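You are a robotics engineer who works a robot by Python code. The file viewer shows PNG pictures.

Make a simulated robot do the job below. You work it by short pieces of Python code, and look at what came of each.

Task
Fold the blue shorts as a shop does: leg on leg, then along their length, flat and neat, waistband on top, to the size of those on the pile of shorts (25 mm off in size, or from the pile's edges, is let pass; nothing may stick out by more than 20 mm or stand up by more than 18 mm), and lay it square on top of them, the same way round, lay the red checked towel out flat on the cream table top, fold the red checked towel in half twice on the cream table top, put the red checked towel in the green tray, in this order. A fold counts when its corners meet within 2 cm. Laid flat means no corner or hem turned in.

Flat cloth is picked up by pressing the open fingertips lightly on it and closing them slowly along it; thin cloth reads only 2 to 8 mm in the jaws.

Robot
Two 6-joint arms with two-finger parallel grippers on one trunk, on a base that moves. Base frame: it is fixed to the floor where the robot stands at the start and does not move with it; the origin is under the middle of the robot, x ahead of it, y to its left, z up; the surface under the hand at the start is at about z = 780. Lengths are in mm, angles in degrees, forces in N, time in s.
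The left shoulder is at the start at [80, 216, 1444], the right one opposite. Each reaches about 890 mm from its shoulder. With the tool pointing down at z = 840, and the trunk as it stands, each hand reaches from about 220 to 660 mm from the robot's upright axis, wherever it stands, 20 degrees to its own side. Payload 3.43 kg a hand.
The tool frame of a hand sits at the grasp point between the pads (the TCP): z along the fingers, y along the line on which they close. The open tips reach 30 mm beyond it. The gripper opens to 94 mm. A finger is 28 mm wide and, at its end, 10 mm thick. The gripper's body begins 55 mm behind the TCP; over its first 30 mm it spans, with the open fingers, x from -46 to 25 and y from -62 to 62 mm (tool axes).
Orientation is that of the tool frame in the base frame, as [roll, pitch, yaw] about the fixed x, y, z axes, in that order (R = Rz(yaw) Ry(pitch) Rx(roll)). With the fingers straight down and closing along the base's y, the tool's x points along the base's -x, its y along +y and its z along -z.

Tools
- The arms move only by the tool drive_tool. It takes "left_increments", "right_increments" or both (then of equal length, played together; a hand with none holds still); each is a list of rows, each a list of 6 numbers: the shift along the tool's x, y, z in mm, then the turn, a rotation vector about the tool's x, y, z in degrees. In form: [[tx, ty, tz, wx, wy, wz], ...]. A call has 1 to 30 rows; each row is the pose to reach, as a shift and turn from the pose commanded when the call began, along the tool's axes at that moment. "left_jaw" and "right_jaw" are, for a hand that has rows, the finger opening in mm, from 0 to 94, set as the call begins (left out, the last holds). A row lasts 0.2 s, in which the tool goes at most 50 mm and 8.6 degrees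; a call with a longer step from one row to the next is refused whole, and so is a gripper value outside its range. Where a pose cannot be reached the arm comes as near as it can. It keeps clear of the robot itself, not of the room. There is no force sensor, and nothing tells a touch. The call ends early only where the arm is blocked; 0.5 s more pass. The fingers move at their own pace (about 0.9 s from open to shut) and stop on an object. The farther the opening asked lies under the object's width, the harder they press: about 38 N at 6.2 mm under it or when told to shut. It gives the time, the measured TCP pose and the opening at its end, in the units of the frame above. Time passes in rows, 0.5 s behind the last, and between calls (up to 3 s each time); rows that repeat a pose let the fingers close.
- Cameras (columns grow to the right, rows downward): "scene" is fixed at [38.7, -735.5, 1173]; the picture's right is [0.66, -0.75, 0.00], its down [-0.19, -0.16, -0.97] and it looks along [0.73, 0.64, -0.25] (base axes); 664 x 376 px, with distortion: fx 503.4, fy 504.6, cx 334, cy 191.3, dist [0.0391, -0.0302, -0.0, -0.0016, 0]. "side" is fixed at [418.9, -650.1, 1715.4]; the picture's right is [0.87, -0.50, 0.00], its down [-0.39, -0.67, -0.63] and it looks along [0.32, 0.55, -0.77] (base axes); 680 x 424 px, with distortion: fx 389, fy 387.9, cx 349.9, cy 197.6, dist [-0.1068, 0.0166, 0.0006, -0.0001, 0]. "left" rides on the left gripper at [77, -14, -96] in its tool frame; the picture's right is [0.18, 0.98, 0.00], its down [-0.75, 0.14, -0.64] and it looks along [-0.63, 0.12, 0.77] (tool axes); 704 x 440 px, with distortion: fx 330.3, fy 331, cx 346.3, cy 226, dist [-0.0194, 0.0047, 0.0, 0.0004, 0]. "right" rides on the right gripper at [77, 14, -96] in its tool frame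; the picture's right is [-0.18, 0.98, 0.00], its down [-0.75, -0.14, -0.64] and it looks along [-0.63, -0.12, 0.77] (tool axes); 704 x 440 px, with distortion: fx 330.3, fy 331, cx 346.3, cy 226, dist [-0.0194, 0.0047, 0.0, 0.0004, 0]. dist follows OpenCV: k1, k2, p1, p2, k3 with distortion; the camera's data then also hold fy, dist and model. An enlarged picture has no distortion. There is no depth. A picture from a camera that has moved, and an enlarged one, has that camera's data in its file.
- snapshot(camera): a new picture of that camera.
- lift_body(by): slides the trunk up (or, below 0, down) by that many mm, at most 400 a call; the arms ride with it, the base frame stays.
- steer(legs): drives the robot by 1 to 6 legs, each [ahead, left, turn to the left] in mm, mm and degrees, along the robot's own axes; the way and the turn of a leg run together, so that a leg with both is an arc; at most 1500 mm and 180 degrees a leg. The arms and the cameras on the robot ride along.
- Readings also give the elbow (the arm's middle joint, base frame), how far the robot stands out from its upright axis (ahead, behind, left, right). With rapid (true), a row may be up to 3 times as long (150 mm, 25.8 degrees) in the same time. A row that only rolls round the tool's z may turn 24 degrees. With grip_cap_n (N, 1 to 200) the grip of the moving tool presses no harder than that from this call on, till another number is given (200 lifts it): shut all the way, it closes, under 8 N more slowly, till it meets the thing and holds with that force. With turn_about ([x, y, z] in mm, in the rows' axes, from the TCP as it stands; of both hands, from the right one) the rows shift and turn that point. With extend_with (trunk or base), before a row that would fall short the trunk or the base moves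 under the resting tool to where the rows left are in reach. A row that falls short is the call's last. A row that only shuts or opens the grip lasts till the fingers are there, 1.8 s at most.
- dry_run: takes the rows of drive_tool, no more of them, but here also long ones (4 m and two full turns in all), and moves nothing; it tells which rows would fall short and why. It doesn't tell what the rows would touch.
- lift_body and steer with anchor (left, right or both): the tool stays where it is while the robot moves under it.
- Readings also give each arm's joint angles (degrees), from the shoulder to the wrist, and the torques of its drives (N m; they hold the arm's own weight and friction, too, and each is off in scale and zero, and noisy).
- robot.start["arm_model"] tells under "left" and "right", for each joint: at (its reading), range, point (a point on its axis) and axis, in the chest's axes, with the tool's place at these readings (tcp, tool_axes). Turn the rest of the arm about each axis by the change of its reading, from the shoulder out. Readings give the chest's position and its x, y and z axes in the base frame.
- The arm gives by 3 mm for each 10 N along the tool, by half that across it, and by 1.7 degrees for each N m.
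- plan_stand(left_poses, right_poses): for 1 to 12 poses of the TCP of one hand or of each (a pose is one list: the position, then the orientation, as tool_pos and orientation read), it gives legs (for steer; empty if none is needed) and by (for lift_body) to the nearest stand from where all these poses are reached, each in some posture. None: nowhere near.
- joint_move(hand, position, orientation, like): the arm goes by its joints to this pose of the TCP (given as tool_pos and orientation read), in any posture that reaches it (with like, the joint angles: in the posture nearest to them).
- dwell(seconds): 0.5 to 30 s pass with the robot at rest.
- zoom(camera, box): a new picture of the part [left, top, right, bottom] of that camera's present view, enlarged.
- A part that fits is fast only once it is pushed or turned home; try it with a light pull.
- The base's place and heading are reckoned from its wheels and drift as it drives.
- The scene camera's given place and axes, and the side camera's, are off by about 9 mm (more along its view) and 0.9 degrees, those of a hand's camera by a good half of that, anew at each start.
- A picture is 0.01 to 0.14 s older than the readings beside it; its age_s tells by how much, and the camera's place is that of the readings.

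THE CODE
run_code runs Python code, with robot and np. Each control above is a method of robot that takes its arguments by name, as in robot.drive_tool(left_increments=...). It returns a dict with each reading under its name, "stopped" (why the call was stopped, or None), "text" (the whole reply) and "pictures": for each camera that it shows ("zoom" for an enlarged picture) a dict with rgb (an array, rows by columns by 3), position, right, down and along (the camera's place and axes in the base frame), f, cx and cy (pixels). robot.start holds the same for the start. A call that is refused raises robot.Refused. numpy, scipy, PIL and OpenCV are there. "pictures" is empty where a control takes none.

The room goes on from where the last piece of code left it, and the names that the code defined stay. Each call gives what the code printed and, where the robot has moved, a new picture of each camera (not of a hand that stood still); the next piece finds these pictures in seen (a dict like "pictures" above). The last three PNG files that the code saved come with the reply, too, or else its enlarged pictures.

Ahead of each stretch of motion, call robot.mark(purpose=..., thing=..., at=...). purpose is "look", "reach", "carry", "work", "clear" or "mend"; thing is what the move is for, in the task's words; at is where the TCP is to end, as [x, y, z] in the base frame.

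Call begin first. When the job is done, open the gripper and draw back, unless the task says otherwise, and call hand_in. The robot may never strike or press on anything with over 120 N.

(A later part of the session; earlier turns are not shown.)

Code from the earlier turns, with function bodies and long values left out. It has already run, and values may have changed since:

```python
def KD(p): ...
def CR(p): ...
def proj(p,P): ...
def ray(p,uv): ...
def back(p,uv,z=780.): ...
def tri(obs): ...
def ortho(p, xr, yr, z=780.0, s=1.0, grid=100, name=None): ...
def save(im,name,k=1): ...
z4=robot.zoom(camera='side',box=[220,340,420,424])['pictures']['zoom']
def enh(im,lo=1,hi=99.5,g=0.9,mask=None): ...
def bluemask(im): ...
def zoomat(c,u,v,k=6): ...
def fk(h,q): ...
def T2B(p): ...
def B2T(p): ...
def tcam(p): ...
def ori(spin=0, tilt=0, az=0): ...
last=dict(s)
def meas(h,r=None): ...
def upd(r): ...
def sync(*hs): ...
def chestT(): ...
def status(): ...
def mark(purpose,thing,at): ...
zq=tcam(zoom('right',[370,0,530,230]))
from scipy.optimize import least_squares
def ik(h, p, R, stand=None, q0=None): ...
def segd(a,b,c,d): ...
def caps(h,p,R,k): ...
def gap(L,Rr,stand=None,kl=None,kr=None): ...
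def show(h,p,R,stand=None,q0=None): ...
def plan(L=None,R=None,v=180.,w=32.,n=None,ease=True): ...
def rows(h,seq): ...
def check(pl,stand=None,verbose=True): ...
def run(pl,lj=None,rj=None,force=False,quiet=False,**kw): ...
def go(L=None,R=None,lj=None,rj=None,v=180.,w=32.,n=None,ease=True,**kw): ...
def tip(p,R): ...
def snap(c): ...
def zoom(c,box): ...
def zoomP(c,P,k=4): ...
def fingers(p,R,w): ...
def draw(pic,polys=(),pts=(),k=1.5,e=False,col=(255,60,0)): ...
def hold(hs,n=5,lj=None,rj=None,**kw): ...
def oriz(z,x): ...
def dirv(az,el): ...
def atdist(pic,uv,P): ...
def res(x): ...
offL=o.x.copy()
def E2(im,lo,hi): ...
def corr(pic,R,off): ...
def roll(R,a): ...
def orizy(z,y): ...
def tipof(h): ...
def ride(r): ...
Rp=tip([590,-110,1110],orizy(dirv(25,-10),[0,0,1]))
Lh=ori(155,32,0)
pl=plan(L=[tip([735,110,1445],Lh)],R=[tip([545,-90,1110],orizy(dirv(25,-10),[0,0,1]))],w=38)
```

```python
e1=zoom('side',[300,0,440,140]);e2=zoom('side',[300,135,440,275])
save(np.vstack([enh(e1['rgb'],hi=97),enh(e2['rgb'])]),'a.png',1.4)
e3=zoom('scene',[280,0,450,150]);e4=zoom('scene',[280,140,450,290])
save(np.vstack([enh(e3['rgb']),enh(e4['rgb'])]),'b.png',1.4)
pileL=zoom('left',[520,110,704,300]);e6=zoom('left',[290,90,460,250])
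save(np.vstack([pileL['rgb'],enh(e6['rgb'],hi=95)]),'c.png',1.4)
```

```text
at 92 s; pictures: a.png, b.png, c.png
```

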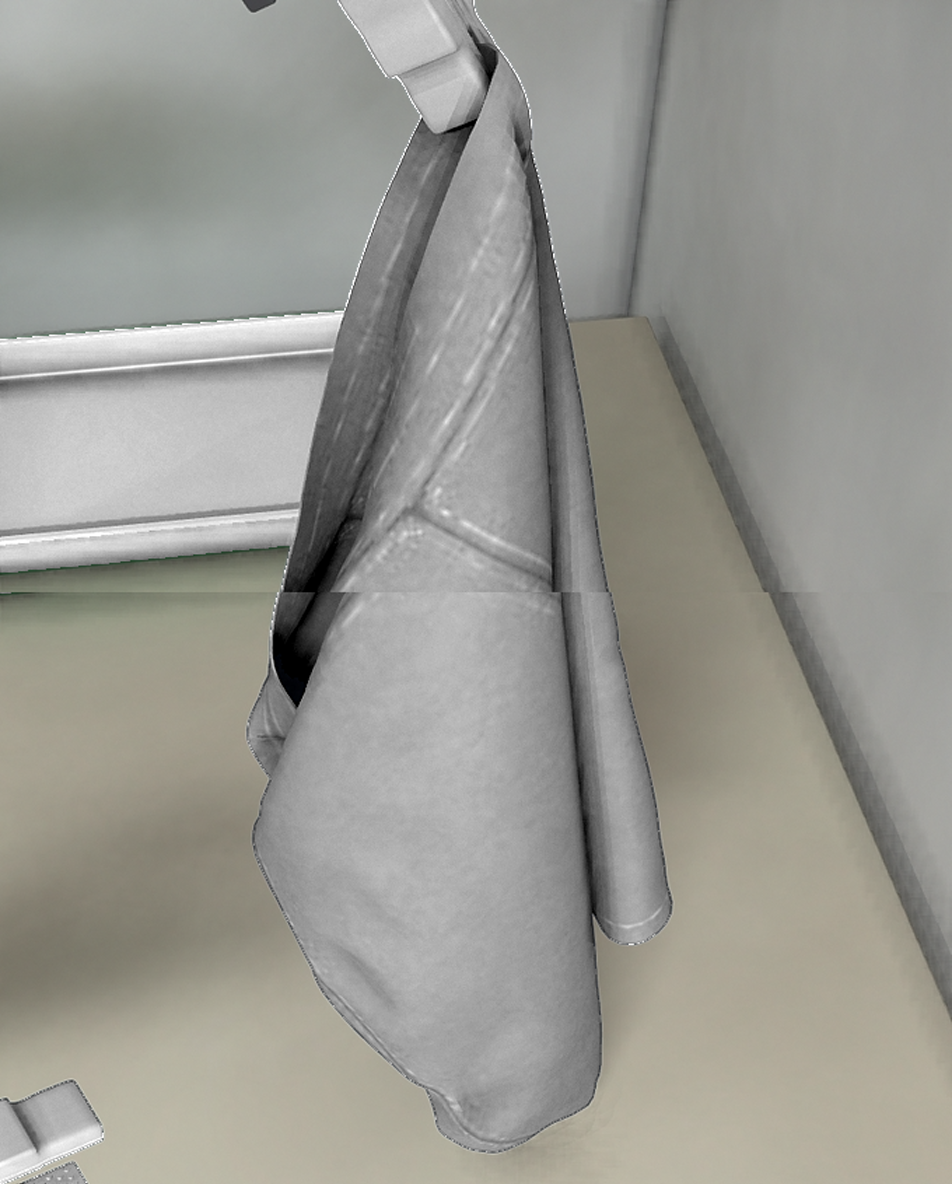

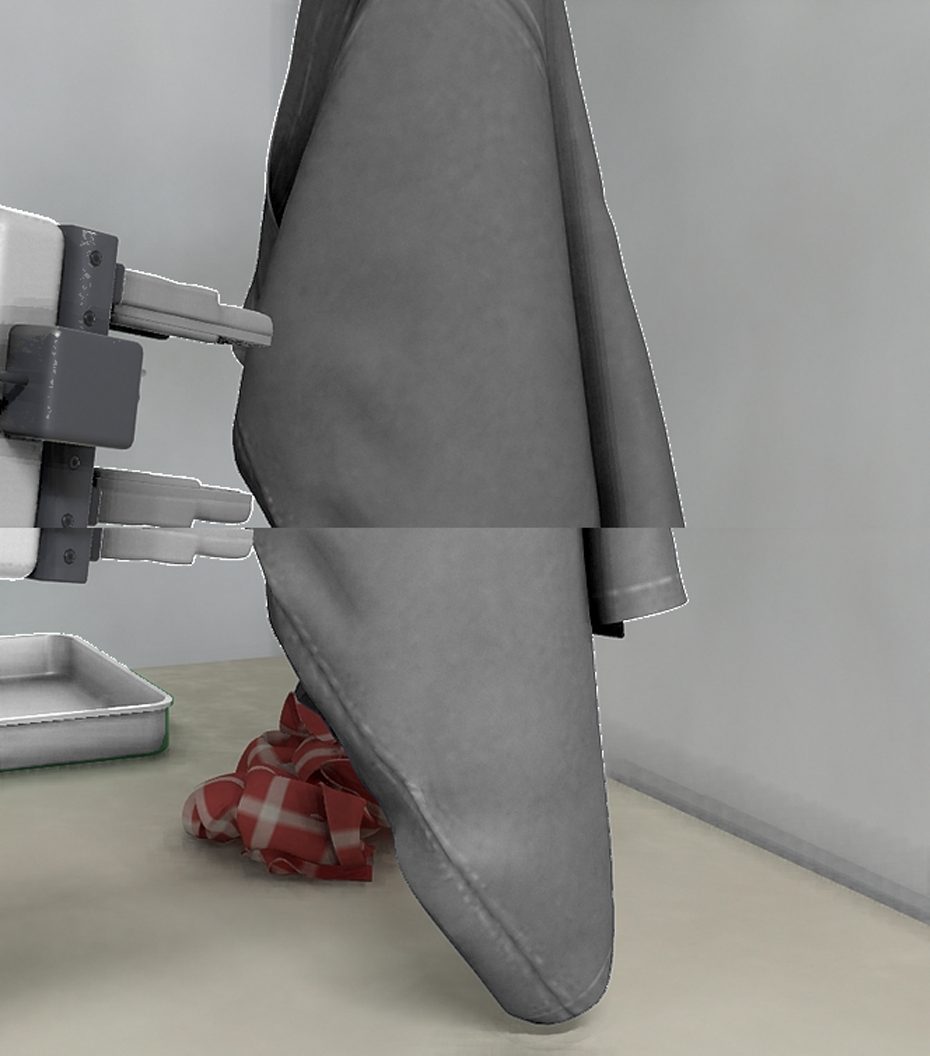

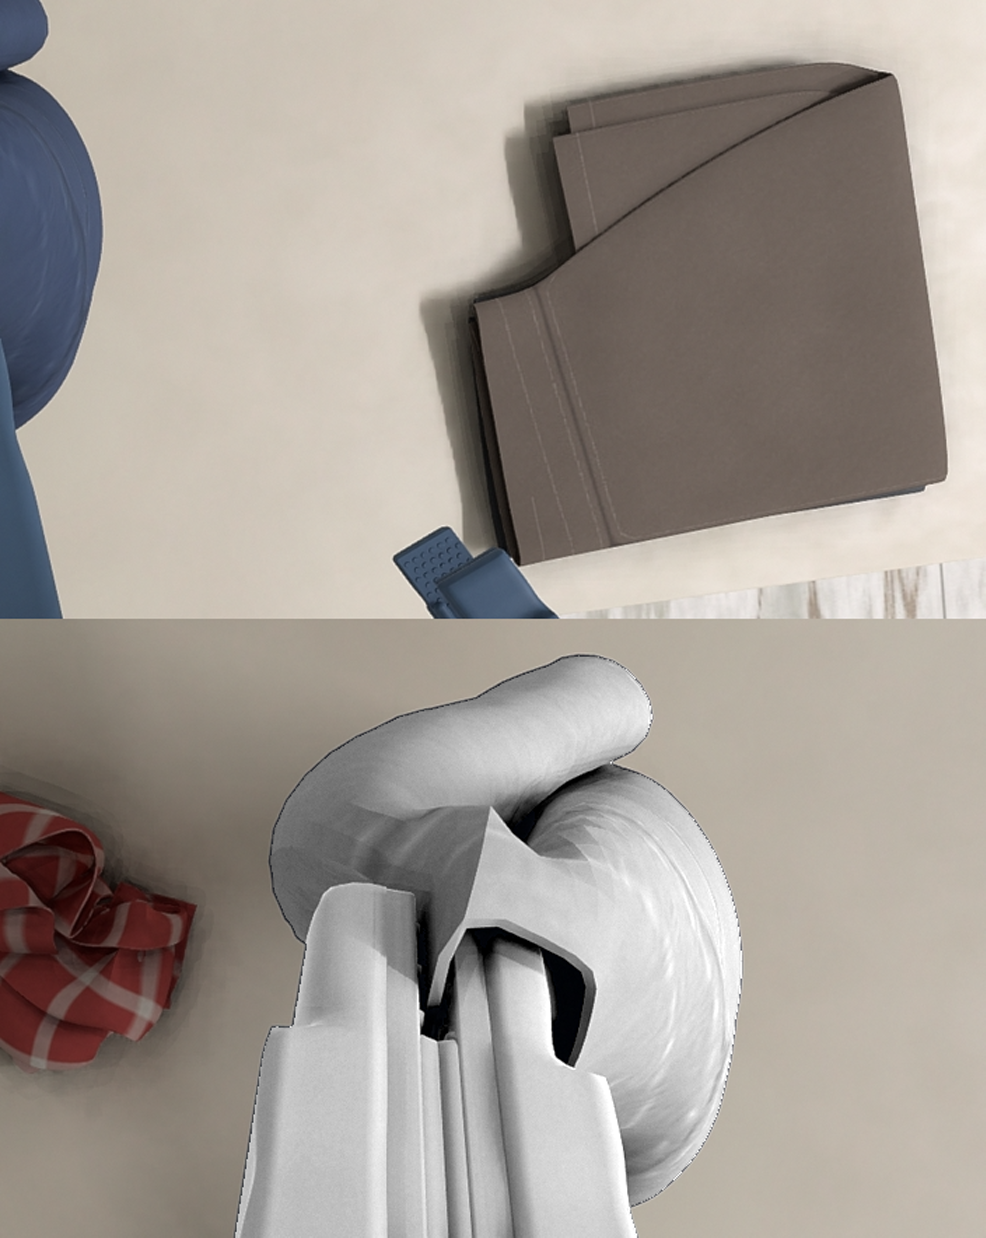

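```python
print('loop bottom',tri([(e2,(274/1.4,(665-592)/1.4)),(e3,(267/1.4,197/1.4))]))
print('hip',tri([(e2,(253/1.4,(843-592)/1.4)),(e3,(233/1.4,440/1.4))]))
print('low',tri([(e2,(500/1.4,(1150-592)/1.4)),(e4,(565/1.4,(1020-528)/1.4))]))
pc=np.array([(476,302),(521,565),(947,478),(893,72),(553,137),(567,106),(927,490)])/1.4
for z in(803,810): print(z,back(pileL,pc,z)[:,:2].round().tolist())
print(tri([(pileL,pc[0]),(zq,(611/1.5,301/1.5))]),tri([(pileL,pc[0]),(tcam(z4),(366,249))]),tri([(pileL,pc[1]),(tcam(z4),(66,306))]))
print(tri([(pileL,pc[4]),(zq,(428/1.5,574/1.5))]),tri([(pileL,pc[5]),(zq,(401/1.5,609/1.5))]))
```

```text
loop bottom (array([ 655.8,  109. , 1182.2]), [0.3, 0.3])
hip (array([ 634.8,   96.5, 1072.2]), [2.8, 2.8])
low (array([779.8,  45.1, 794. ]), [9.3, 9.3])
803 [[594.0, -254.0], [400.0, -261.0], [416.0, -530.0], [692.0, -517.0], [696.0, -315.0], [714.0, -325.0], [410.0, -518.0]]
810 [[596.0, -251.0], [403.0, -257.0], [419.0, -525.0], [692.0, -512.0], [696.0, -311.0], [714.0, -322.0], [413.0, -512.0]]
(array([ 599. , -248.8,  818.4]), [2.5, 2.5]) (array([ 602.4, -251.4,  811.5]), [6.7, 6.7]) (array([ 411.6, -257. ,  813.2]), [6.9, 6.9])
(array([ 697.7, -310.6,  815.5]), [2.7, 2.7]) (array([ 715.5, -322.3,  813. ]), [2.3, 2.3])
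at 92 s; pictures: none, as the robot has not moved
```

```python
Rr=orizy(dirv(18,-8),[0,0,1])
pre=tip([570,72,1160],Rr)
pl=plan(R=[pre],w=38)
if check(pl): mark('reach','blue shorts',pre[0]);run(pl,quiet=True);status()
h1=zoom('right',[180,0,560,240]);save(enh(h1['rgb'],hi=95),'a.png',1.6)
```

```text
right rows 6 margin 35 (j4 row 0) Dmax 471 elbow zmin 1109 dq 17 q end [-33.   5.   0. 106. -28. -32. 117.]
arm gap 148 row 5
left [ 722.3  109.7 1469.7] err [ 3.2 -0.3 -0.7] ang 0.5 w 2.1 q [-11.4, 76.9, 0.0, 62.9, -6.1, -108.6, 162.9]
right [ 542.6   60.7 1162.6] err [ 0.8 -2.1 -1.6] ang 0.5 w 49.8 q [-32.5, 5.1, 0.0, 105.5, -28.3, -32.2, 116.2]
chest [ -49.4   11.1 1473.1] hdg 0.1 t 94.4 stopped None
at 95 s; pictures: scene, right, side, a.png
```

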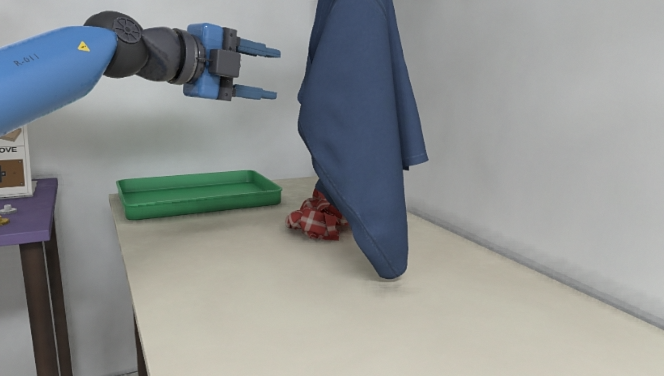

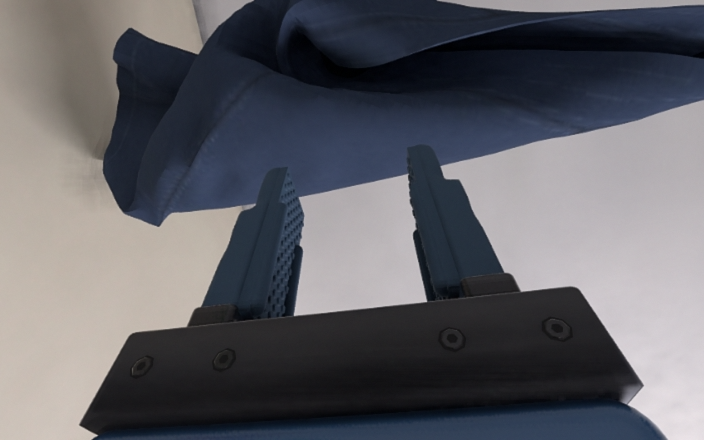

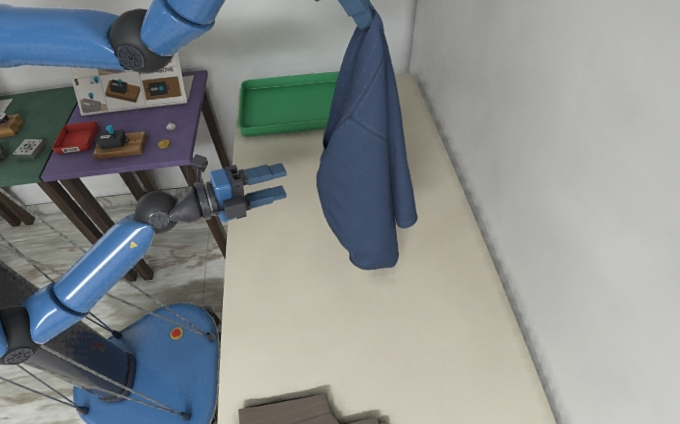

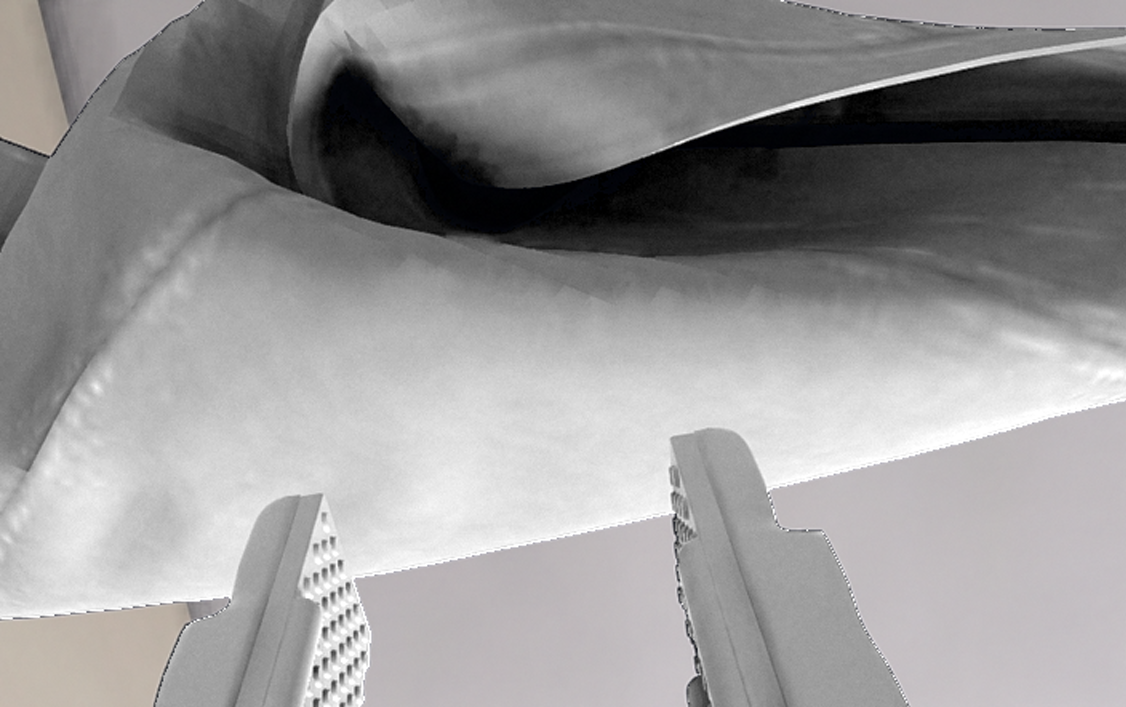

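```python
h2=zoom('right',[240,0,430,118]);
im=E2(h2['rgb'],5,70);save(np.rot90(im),'a.png',1.7)
h3=zoom('right',[400,0,704,190]);save(np.rot90(E2(h3['rgb'],5,90)),'b.png',1.5)
e7=zoomat('side',325,160,6);e8=zoomat('scene',310,90,5)
save(np.vstack([E2(e7['rgb'],20,120)[:,:664],E2(e8['rgb'],20,110)]),'c.png',1.5)
```

```text
at 96 s; pictures: a.png, b.png, c.png
```

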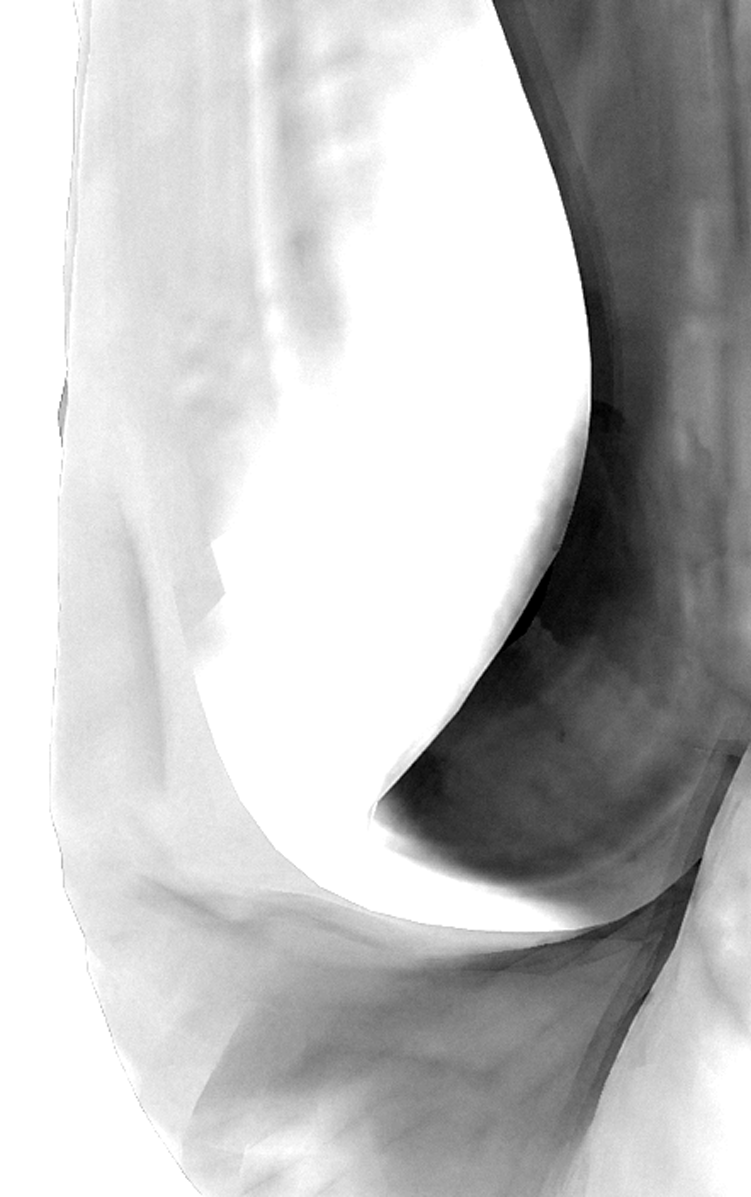

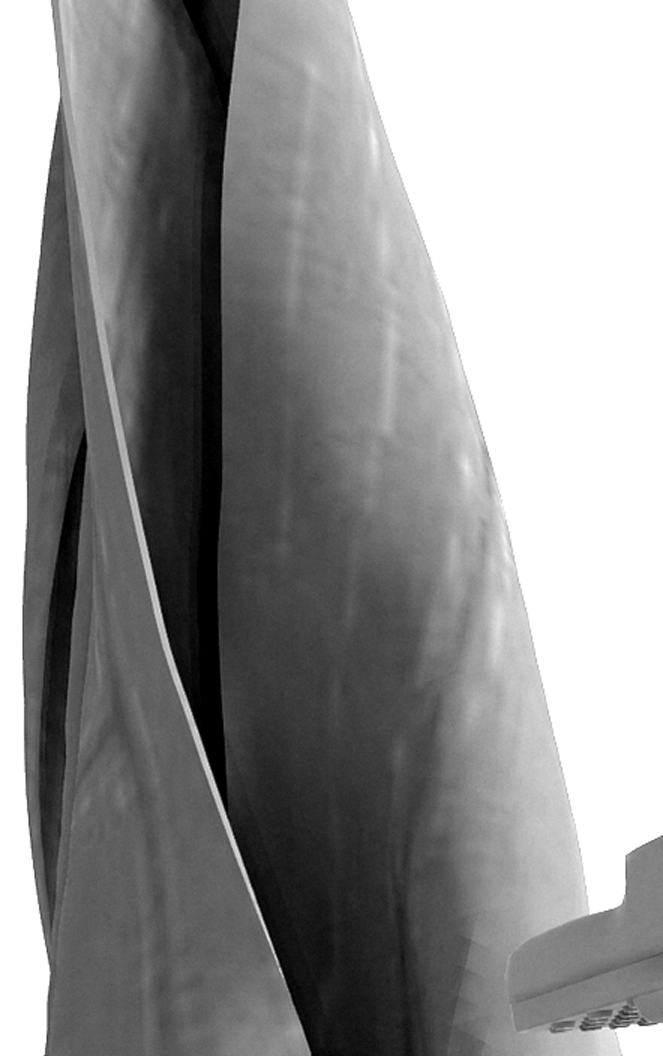

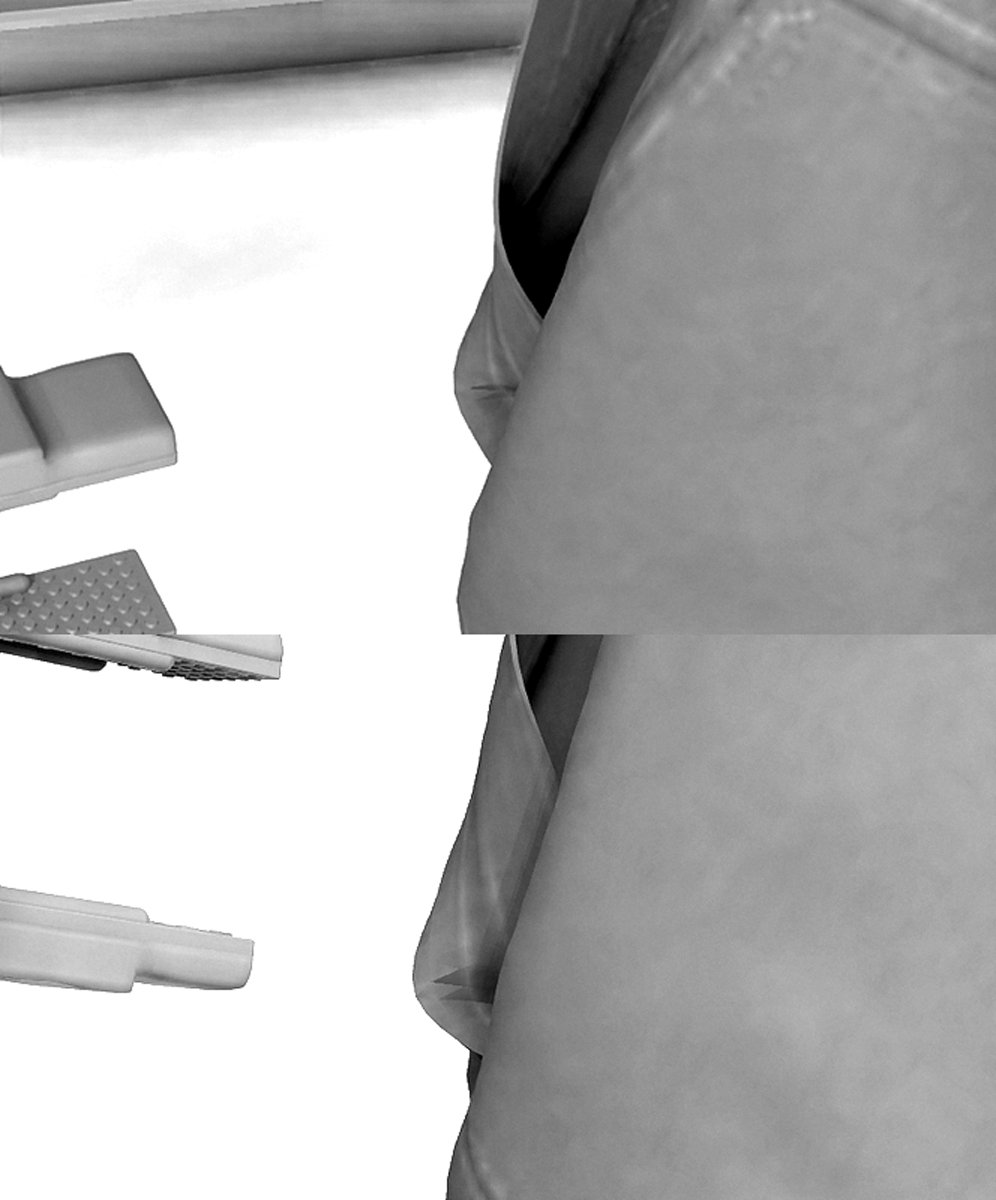

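```python
def unrot(x,y,k): return (704-y/k,x/k)
print('apex',tri([(e7,(473/1.5,388/1.5)),(e8,(435/1.5,(983-634)/1.5)),(h2,unrot(372,812,1.7))]))
print('apex2',tri([(e7,(473/1.5,388/1.5)),(h2,unrot(372,812,1.7))]))
def epi(pA,uv,pB,curve):
    # point of ray(pA,uv) that projects nearest to the curve in pB
    d=ray(pA,uv)[0];ts=np.arange(60,1500,1.);P=pA['position']+d*ts[:,None];q=proj(pB,P)
    c=np.array(curve,float);c=np.vstack([np.linspace(a,b,30) for a,b in zip(c[:-1],c[1:])])
    D=np.linalg.norm(q[:,None]-c[None],axis=2).min(1);i=D.argmin();return P[i].round(),round(D[i],1)
edge=np.array([(540,0),(522,50),(505,120),(498,190),(500,240),(515,280),(543,320)])/1.5
for xy in[(495,0),(545,140),(580,270),(590,400),(560,540)]:
    print(xy,epi(h2,unrot(*xy,1.7),e7,edge))
for xy in[(60,100),(100,330),(165,640),(230,830),(305,1050)]:
    print(xy,epi(h3,unrot(*xy,1.5),e7,edge))
for xy in[(550,932),(700,860)]:
    d=ray(h2,unrot(*xy,1.7))[0];print([np.round(h2['position']+d*(u-h2['position'][0])/d[0]) for u in(640,655,670)])
```

```text
apex (array([ 650. ,  128.4, 1118.1]), [1.4, 4.4, 3.7])
apex2 (array([ 649.7,  127. , 1121.7]), [0.2, 0.2])
(495, 0) (array([ 658.,  106., 1200.]), np.float64(1.4))
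(545, 140) (array([ 659.,  103., 1186.]), np.float64(0.8))
(580, 270) (array([ 664.,  101., 1172.]), np.float64(0.4))
(590, 400) (array([ 665.,  102., 1158.]), np.float64(17.7))
(560, 540) (array([ 665.,  107., 1144.]), np.float64(37.6))
(60, 100) (array([ 640.,  118., 1314.]), np.float64(210.4))
(100, 330) (array([ 654.,  118., 1293.]), np.float64(136.4))
(165, 640) (array([ 668.,  117., 1253.]), np.float64(18.6))
(230, 830) (array([ 662.,  111., 1221.]), np.float64(1.1))
(305, 1050) (array([ 659.,  103., 1182.]), np.float64(0.6))
[array([ 640.,  112., 1110.]), array([ 655.,  113., 1104.]), array([ 670.,  114., 1098.])]
[array([ 640.,   98., 1114.]), array([ 655.,   97., 1109.]), array([ 670.,   97., 1104.])]
at 96 s; pictures: none, as the robot has not moved
```

```python
e9=zoom('side',[310,40,400,150]);save(E2(e9['rgb'],20,120),'a.png',1.7)
h4=snap('right');save(np.rot90(E2(h4['rgb'][:200],5,100)),'b.png',1.6)
e10=zoom('scene',[285,0,385,100]);save(E2(e10['rgb'],20,110),'c.png',1.6)
```

```text
at 96 s; pictures: a.png, b.png, c.png
```

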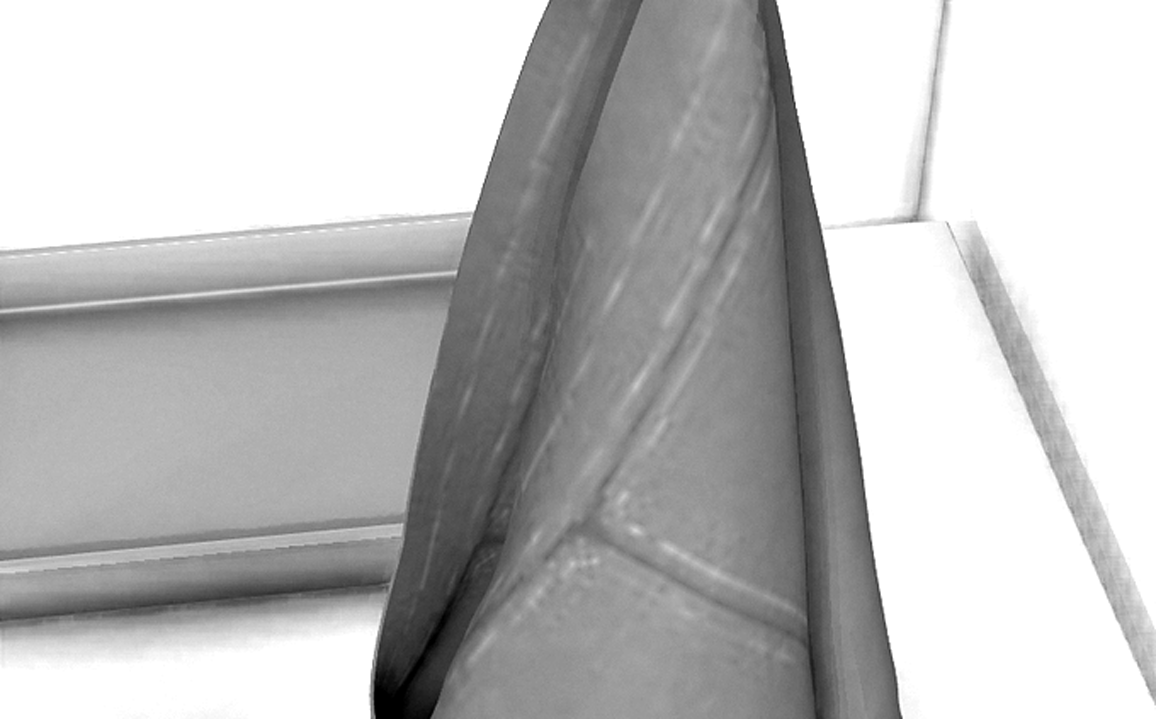

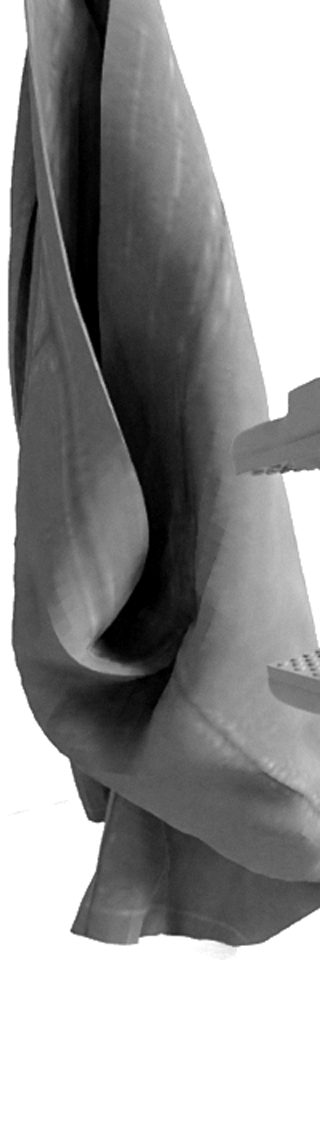

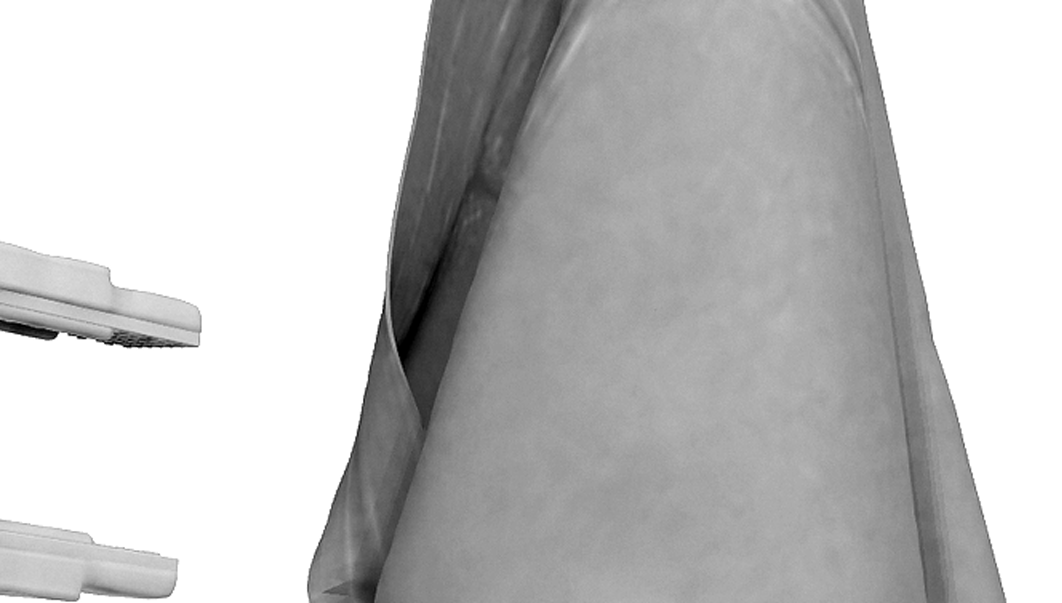

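```python
print('left junction',tri([(e9,(483/1.7,545/1.7)),(e10,(478/1.6,183/1.6))]),tri([(e9,(483/1.7,545/1.7)),(h3,unrot(122,708,1.5))]))
seamR=np.array([(770,110),(740,200),(715,290),(660,390),(585,522),(500,595)])/1.7
for xy in[(490,500),(470,600),(430,690),(410,780)]: print('right seam',xy,epi(h3,unrot(*xy,1.5),e9,seamR))
edR=np.array([(640,0),(600,100),(570,200),(550,330),(520,480),(505,560)])/1.7
for xy in[(232,100),(222,300),(220,500),(222,700)]: print('right edge',xy,epi(h3,unrot(*xy,1.5),e9,edR))
edL=np.array([(548,0),(510,100),(475,210),(440,340),(410,500),(378,640),(372,700)])/1.7
for xy in[(60,100),(100,330),(165,640),(230,830),(305,1050)]: print('left edge',xy,epi(h3,unrot(*xy,1.5),e9,edL))
```

```text
left junction (array([ 698.5,  138.3, 1225.4]), [2.8, 2.8]) (array([ 693.3,  124.7, 1243.8]), [4.0, 4.0])
right seam (490, 500) (array([ 702.,   52., 1294.]), np.float64(0.9))
right seam (470, 600) (array([ 692.,   60., 1271.]), np.float64(7.6))
right seam (430, 690) (array([ 694.,   70., 1253.]), np.float64(21.8))
right seam (410, 780) (array([ 696.,   75., 1236.]), np.float64(41.0))
right edge (232, 100) (array([ 714.,   93., 1364.]), np.float64(1.2))
right edge (222, 300) (array([ 710.,  100., 1327.]), np.float64(1.1))
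right edge (220, 500) (array([ 705.,  105., 1289.]), np.float64(0.2))
right edge (222, 700) (array([ 700.,  110., 1251.]), np.float64(0.6))
left edge (60, 100) (array([ 692.,  122., 1345.]), np.float64(0.6))
left edge (100, 330) (array([ 682.,  120., 1306.]), np.float64(0.7))
left edge (165, 640) (array([ 670.,  117., 1253.]), np.float64(1.1))
left edge (230, 830) (array([ 662.,  111., 1221.]), np.float64(1.3))
left edge (305, 1050) (array([ 657.,  103., 1182.]), np.float64(26.5))
at 96 s; pictures: none, as the robot has not moved
```

```python
Rs=orizy(dirv(48,-5),dirv(-42,6))
a_=dirv(48,0);n_=dirv(-42,0);E_=np.array([663,112,1225.])
pre=tip(E_-35*a_-4*n_,Rs)
pl=plan(R=[pre],w=40)
if check(pl): mark('mend','blue shorts',pre[0]);run(pl,rj=36,quiet=True);status()
h1=zoom('right',[230,40,470,260]);p,R=meas('right');save(draw(h1,fingers(p+R@offL+35*R[:,2],R,36),pts=[E_],e=True),'a.png')
```

```text
right rows 12 margin 40 (j4 row 2) Dmax 518 elbow zmin 1116 dq 9 q end [-15.  20.   0.  94.  52. -44. 128.]
arm gap 102 row 4
left [ 722.4  109.6 1469.6] err [ 3.2 -0.4 -0.8] ang 0.5 w 2.1 q [-11.4, 76.9, 0.0, 62.9, -6.2, -108.6, 162.9]
right [ 620.8   64.2 1225. ] err [ 4.2 -2.2 -2.6] ang 0.4 w 35.5 q [-14.6, 20.7, 0.0, 93.8, 51.7, -43.9, 128.2]
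chest [ -49.2   11.1 1473.1] hdg 0.1 t 99.0 stopped None
at 99 s; pictures: scene, right, side, a.png
```

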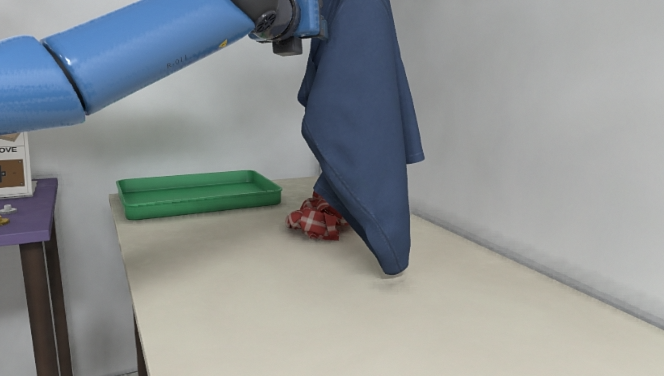

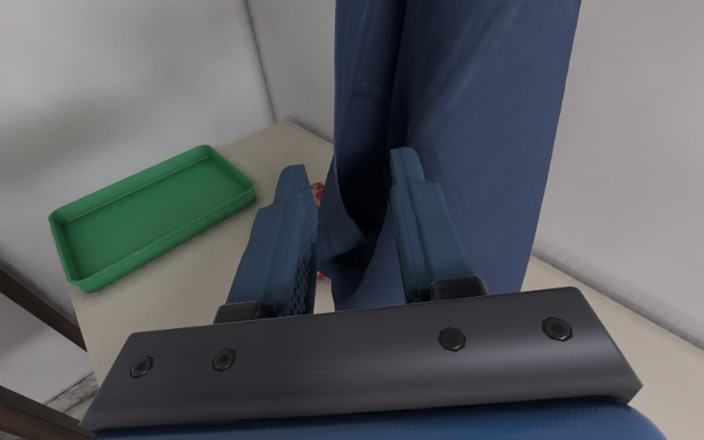

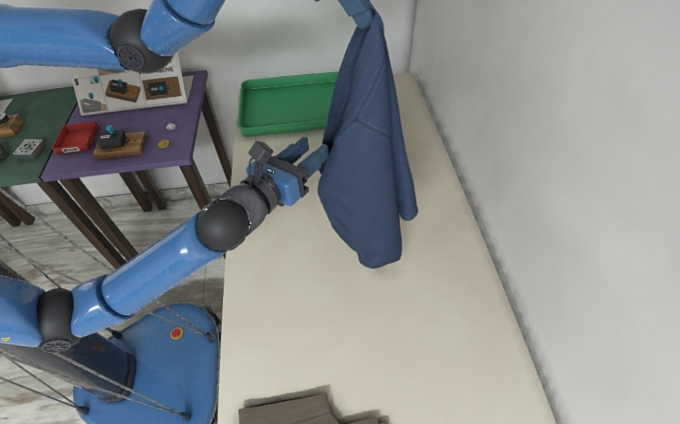

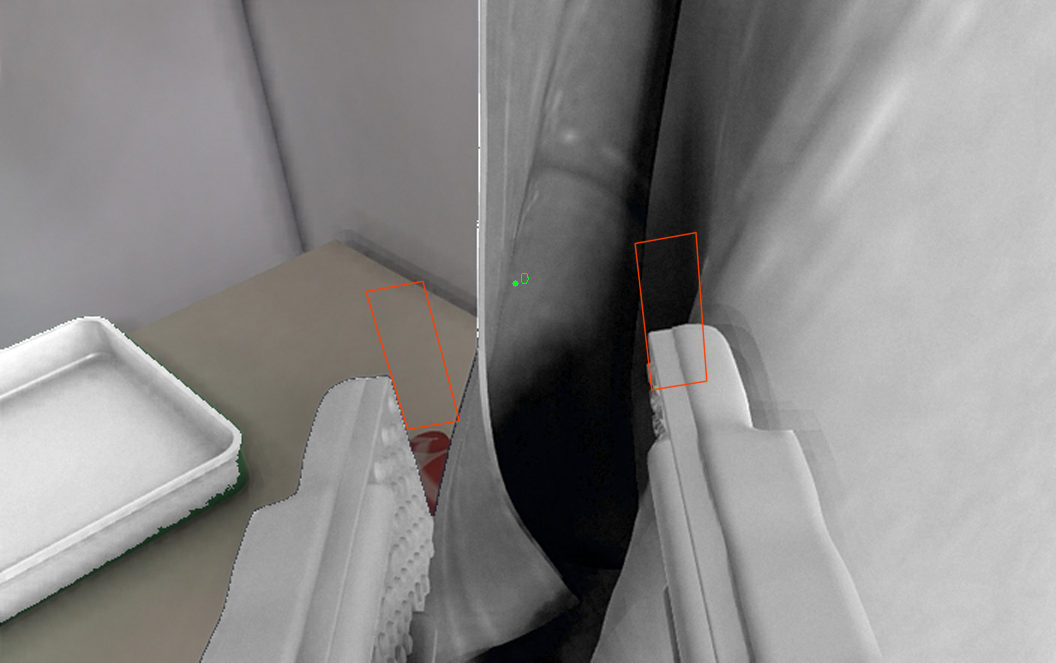

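```python
p,R=meas('right');w=last['right_width']/2
obs=[(h1,(390/1.5,377/1.5),[14,-w,30]),(h1,(434/1.5,517/1.5),[-14,-w,30]),(h1,(650/1.5,333/1.5),[14,w,30])]
o=least_squares(res,np.zeros(3));print(o.x,res(o.x));offR=o.x.copy()
A=tip(E_-10*a_-14*n_,Rs);B=tip(E_+26*a_-14*n_+[0,0,-3],Rs)
mark('mend','blue shorts',B[0])
go(R=[A,B],rj=28,v=90,quiet=True);status()
h1=zoom('right',[230,40,470,260]);save(enh(h1['rgb']),'a.png',1.5)
```

```text
[-0.7  1.4 -5.2] [ 0.2 -0.5  0.5  1.  -0.7 -0.4]
left [ 722.3  109.5 1469.7] err [ 3.2 -0.5 -0.7] ang 0.5 w 2.1 q [-11.4, 76.9, 0.0, 62.9, -6.2, -108.6, 162.9]
right [ 653.8  116.9 1221.8] err [ 3.8 -1.5 -2.8] ang 0.4 w 27.6 q [-19.4, 27.9, 0.0, 81.8, 51.0, -37.5, 126.6]
chest [ -49.4   11.  1473.1] hdg 0.1 t 100.9 stopped None
at 101 s; pictures: scene, right, side, a.png
```

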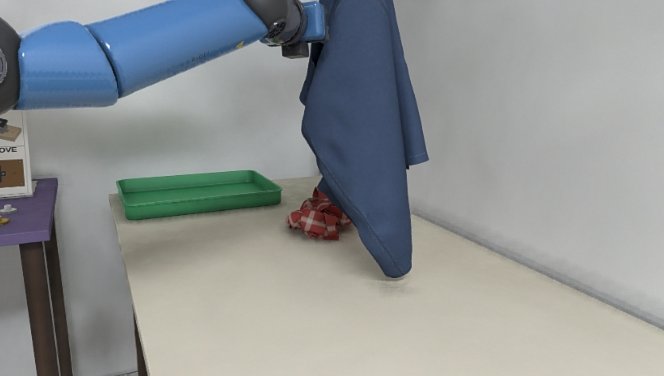

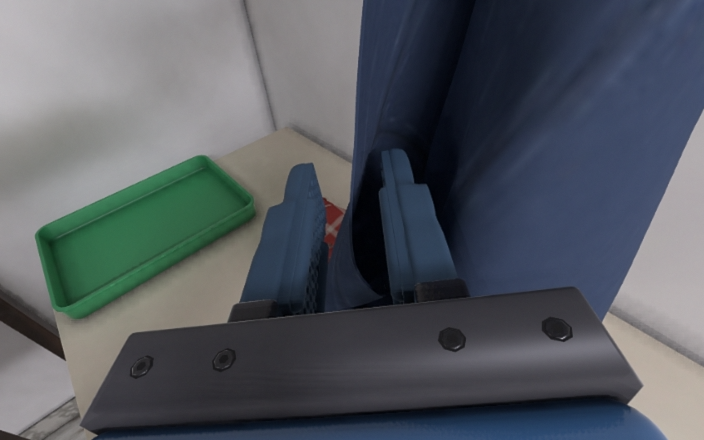

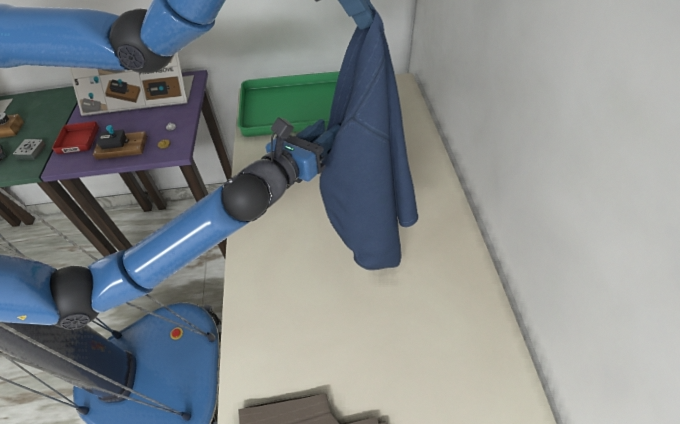

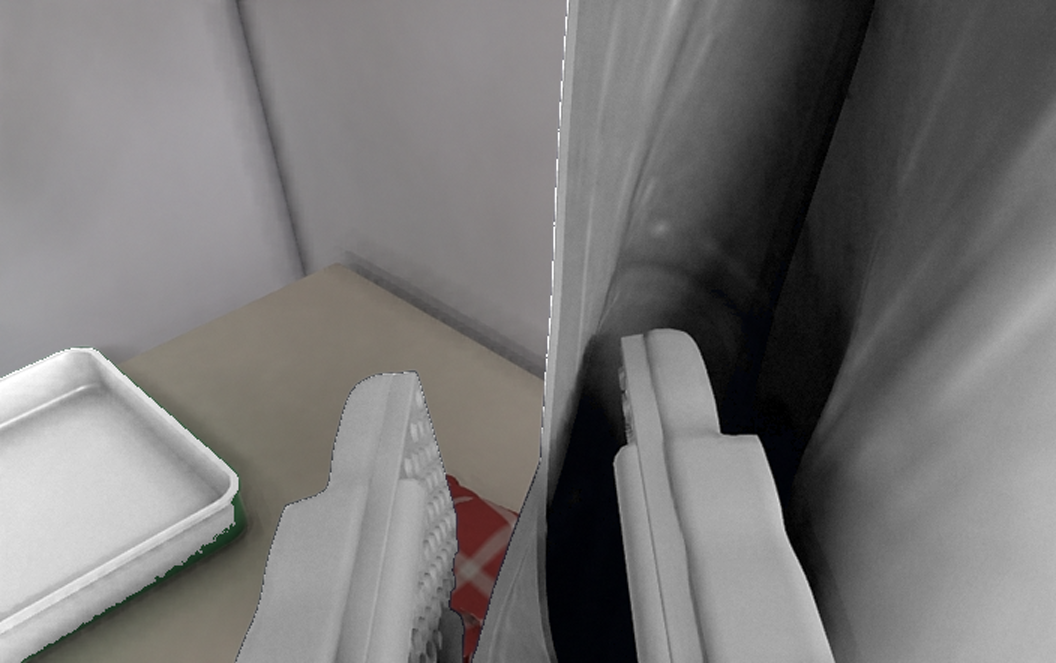

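```python
t0=tipof('right')
A=tip(t0+[-4,4,-35],Rs);B=tip(t0+[-16,8,-72],Rs)
mark('mend','blue shorts',B[0])
go(R=[A,B],rj=16,v=60,quiet=True);status()
h1=zoom('right',[230,60,470,300]);save(enh(h1['rgb']),'a.png',1.5)
e7=zoomat('side',325,160,5);e8=zoomat('scene',305,90,3.5)
save(np.vstack([enh(e7['rgb'])[:,:664],enh(e8['rgb'])]),'b.png',1.3)
```

```text
left [ 722.1  109.3 1469.9] err [ 3.  -0.7 -0.5] ang 0.5 w 2.1 q [-11.5, 76.9, 0.0, 62.9, -6.2, -108.6, 162.9]
right [ 635.1  125.1 1149.8] err [ 1.1 -1.4 -2.8] ang 0.5 w 15.7 q [-20.8, 24.1, 0.0, 74.8, 62.9, -30.4, 111.9]
chest [ -49.2   11.1 1473.1] hdg 0.1 t 104.1 stopped None
at 105 s; pictures: scene, right, side, a.png, b.png
```

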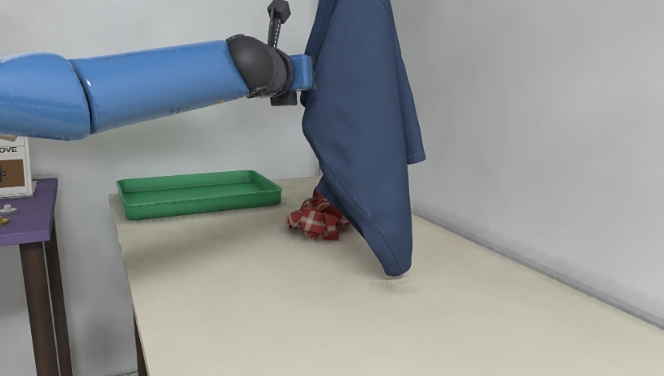

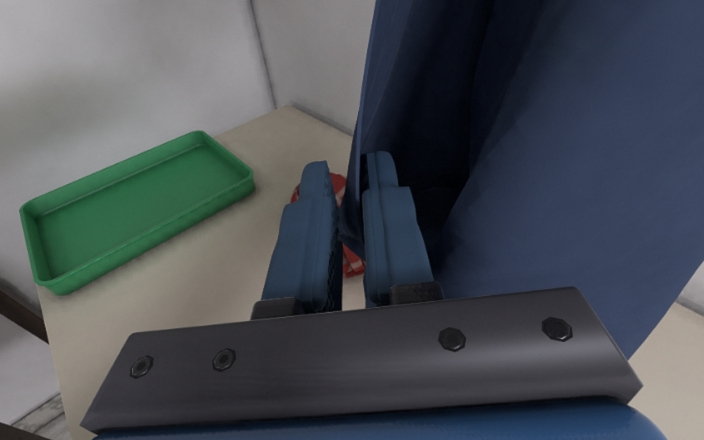

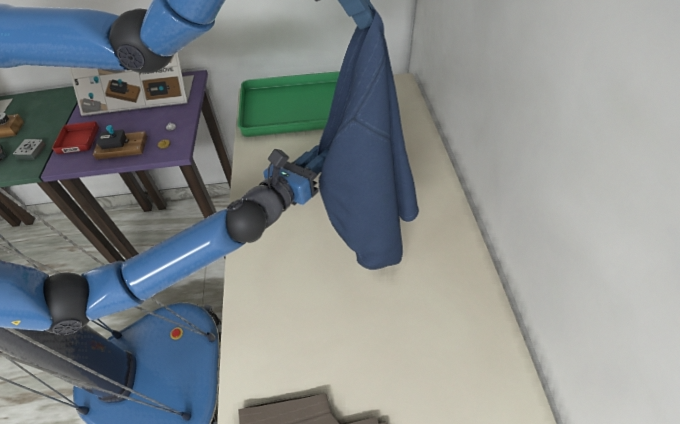

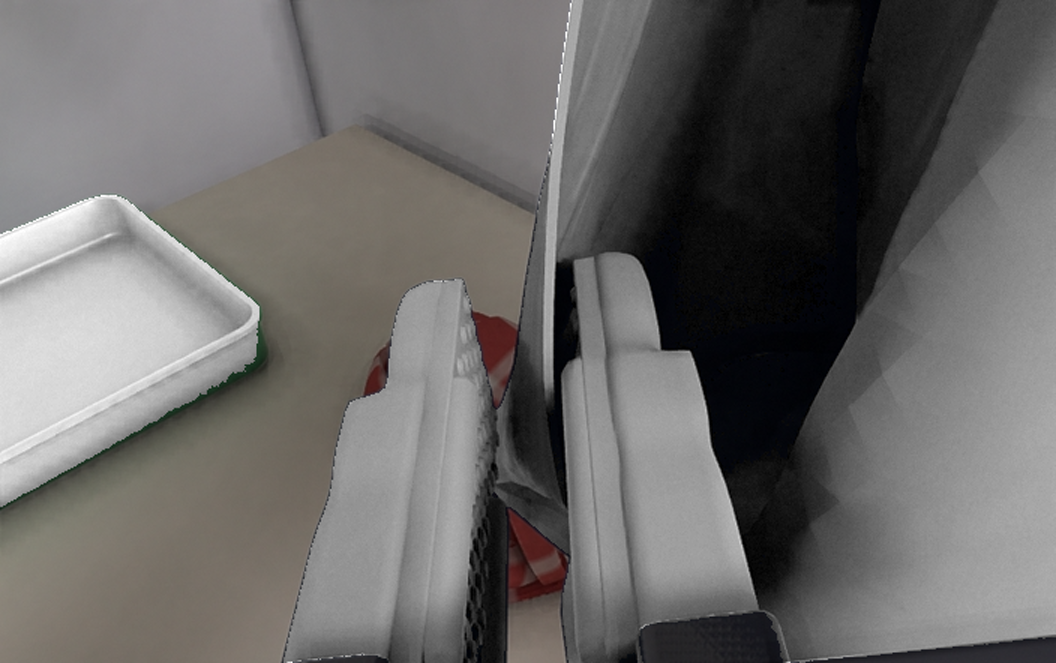

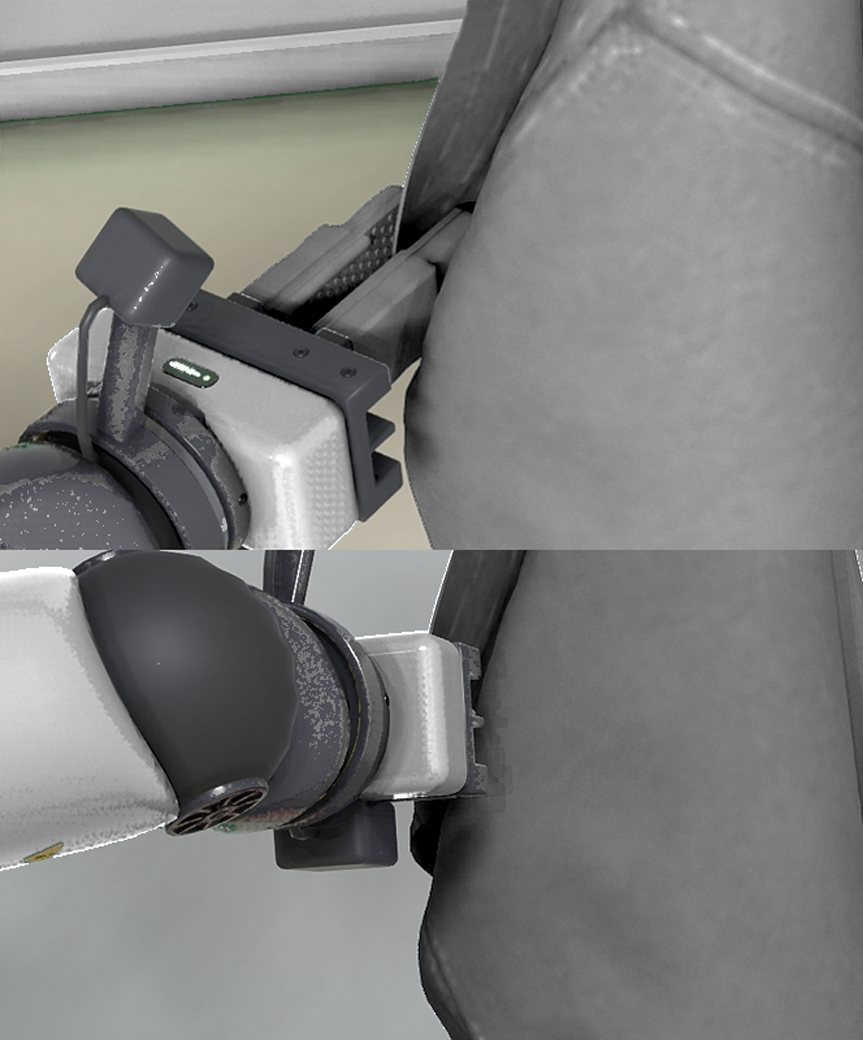

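```python
t0=tipof('right')
Rs2=orizy(dirv(36,-5),dirv(-54,30))
B=tip(t0+[0,-4,-32],Rs2)
mark('mend','blue shorts',B[0])
go(R=[B],v=60,w=30,quiet=True);status()
h1=zoom('right',[230,60,470,300]);save(enh(h1['rgb']),'a.png',1.5)
e7=zoomat('side',320,165,5);e8=zoomat('scene',305,100,3.5)
save(np.vstack([enh(e7['rgb'])[:,:664],enh(e8['rgb'])]),'b.png',1.3)
```

```text
left [ 722.3  109.2 1469.8] err [ 3.2 -0.8 -0.6] ang 0.5 w 2.1 q [-11.5, 76.9, 0.0, 62.9, -6.2, -108.6, 162.9]
right [ 632.4  124.3 1117.4] err [ 2.6 -2.9 -3.2] ang 0.5 w 15.8 q [-25.8, 20.9, 0.0, 73.9, 44.0, -14.2, 105.8]
chest [ -49.1   11.1 1473.1] hdg 0.1 t 106.4 stopped None
at 108 s; pictures: scene, right, side, a.png, b.png
```

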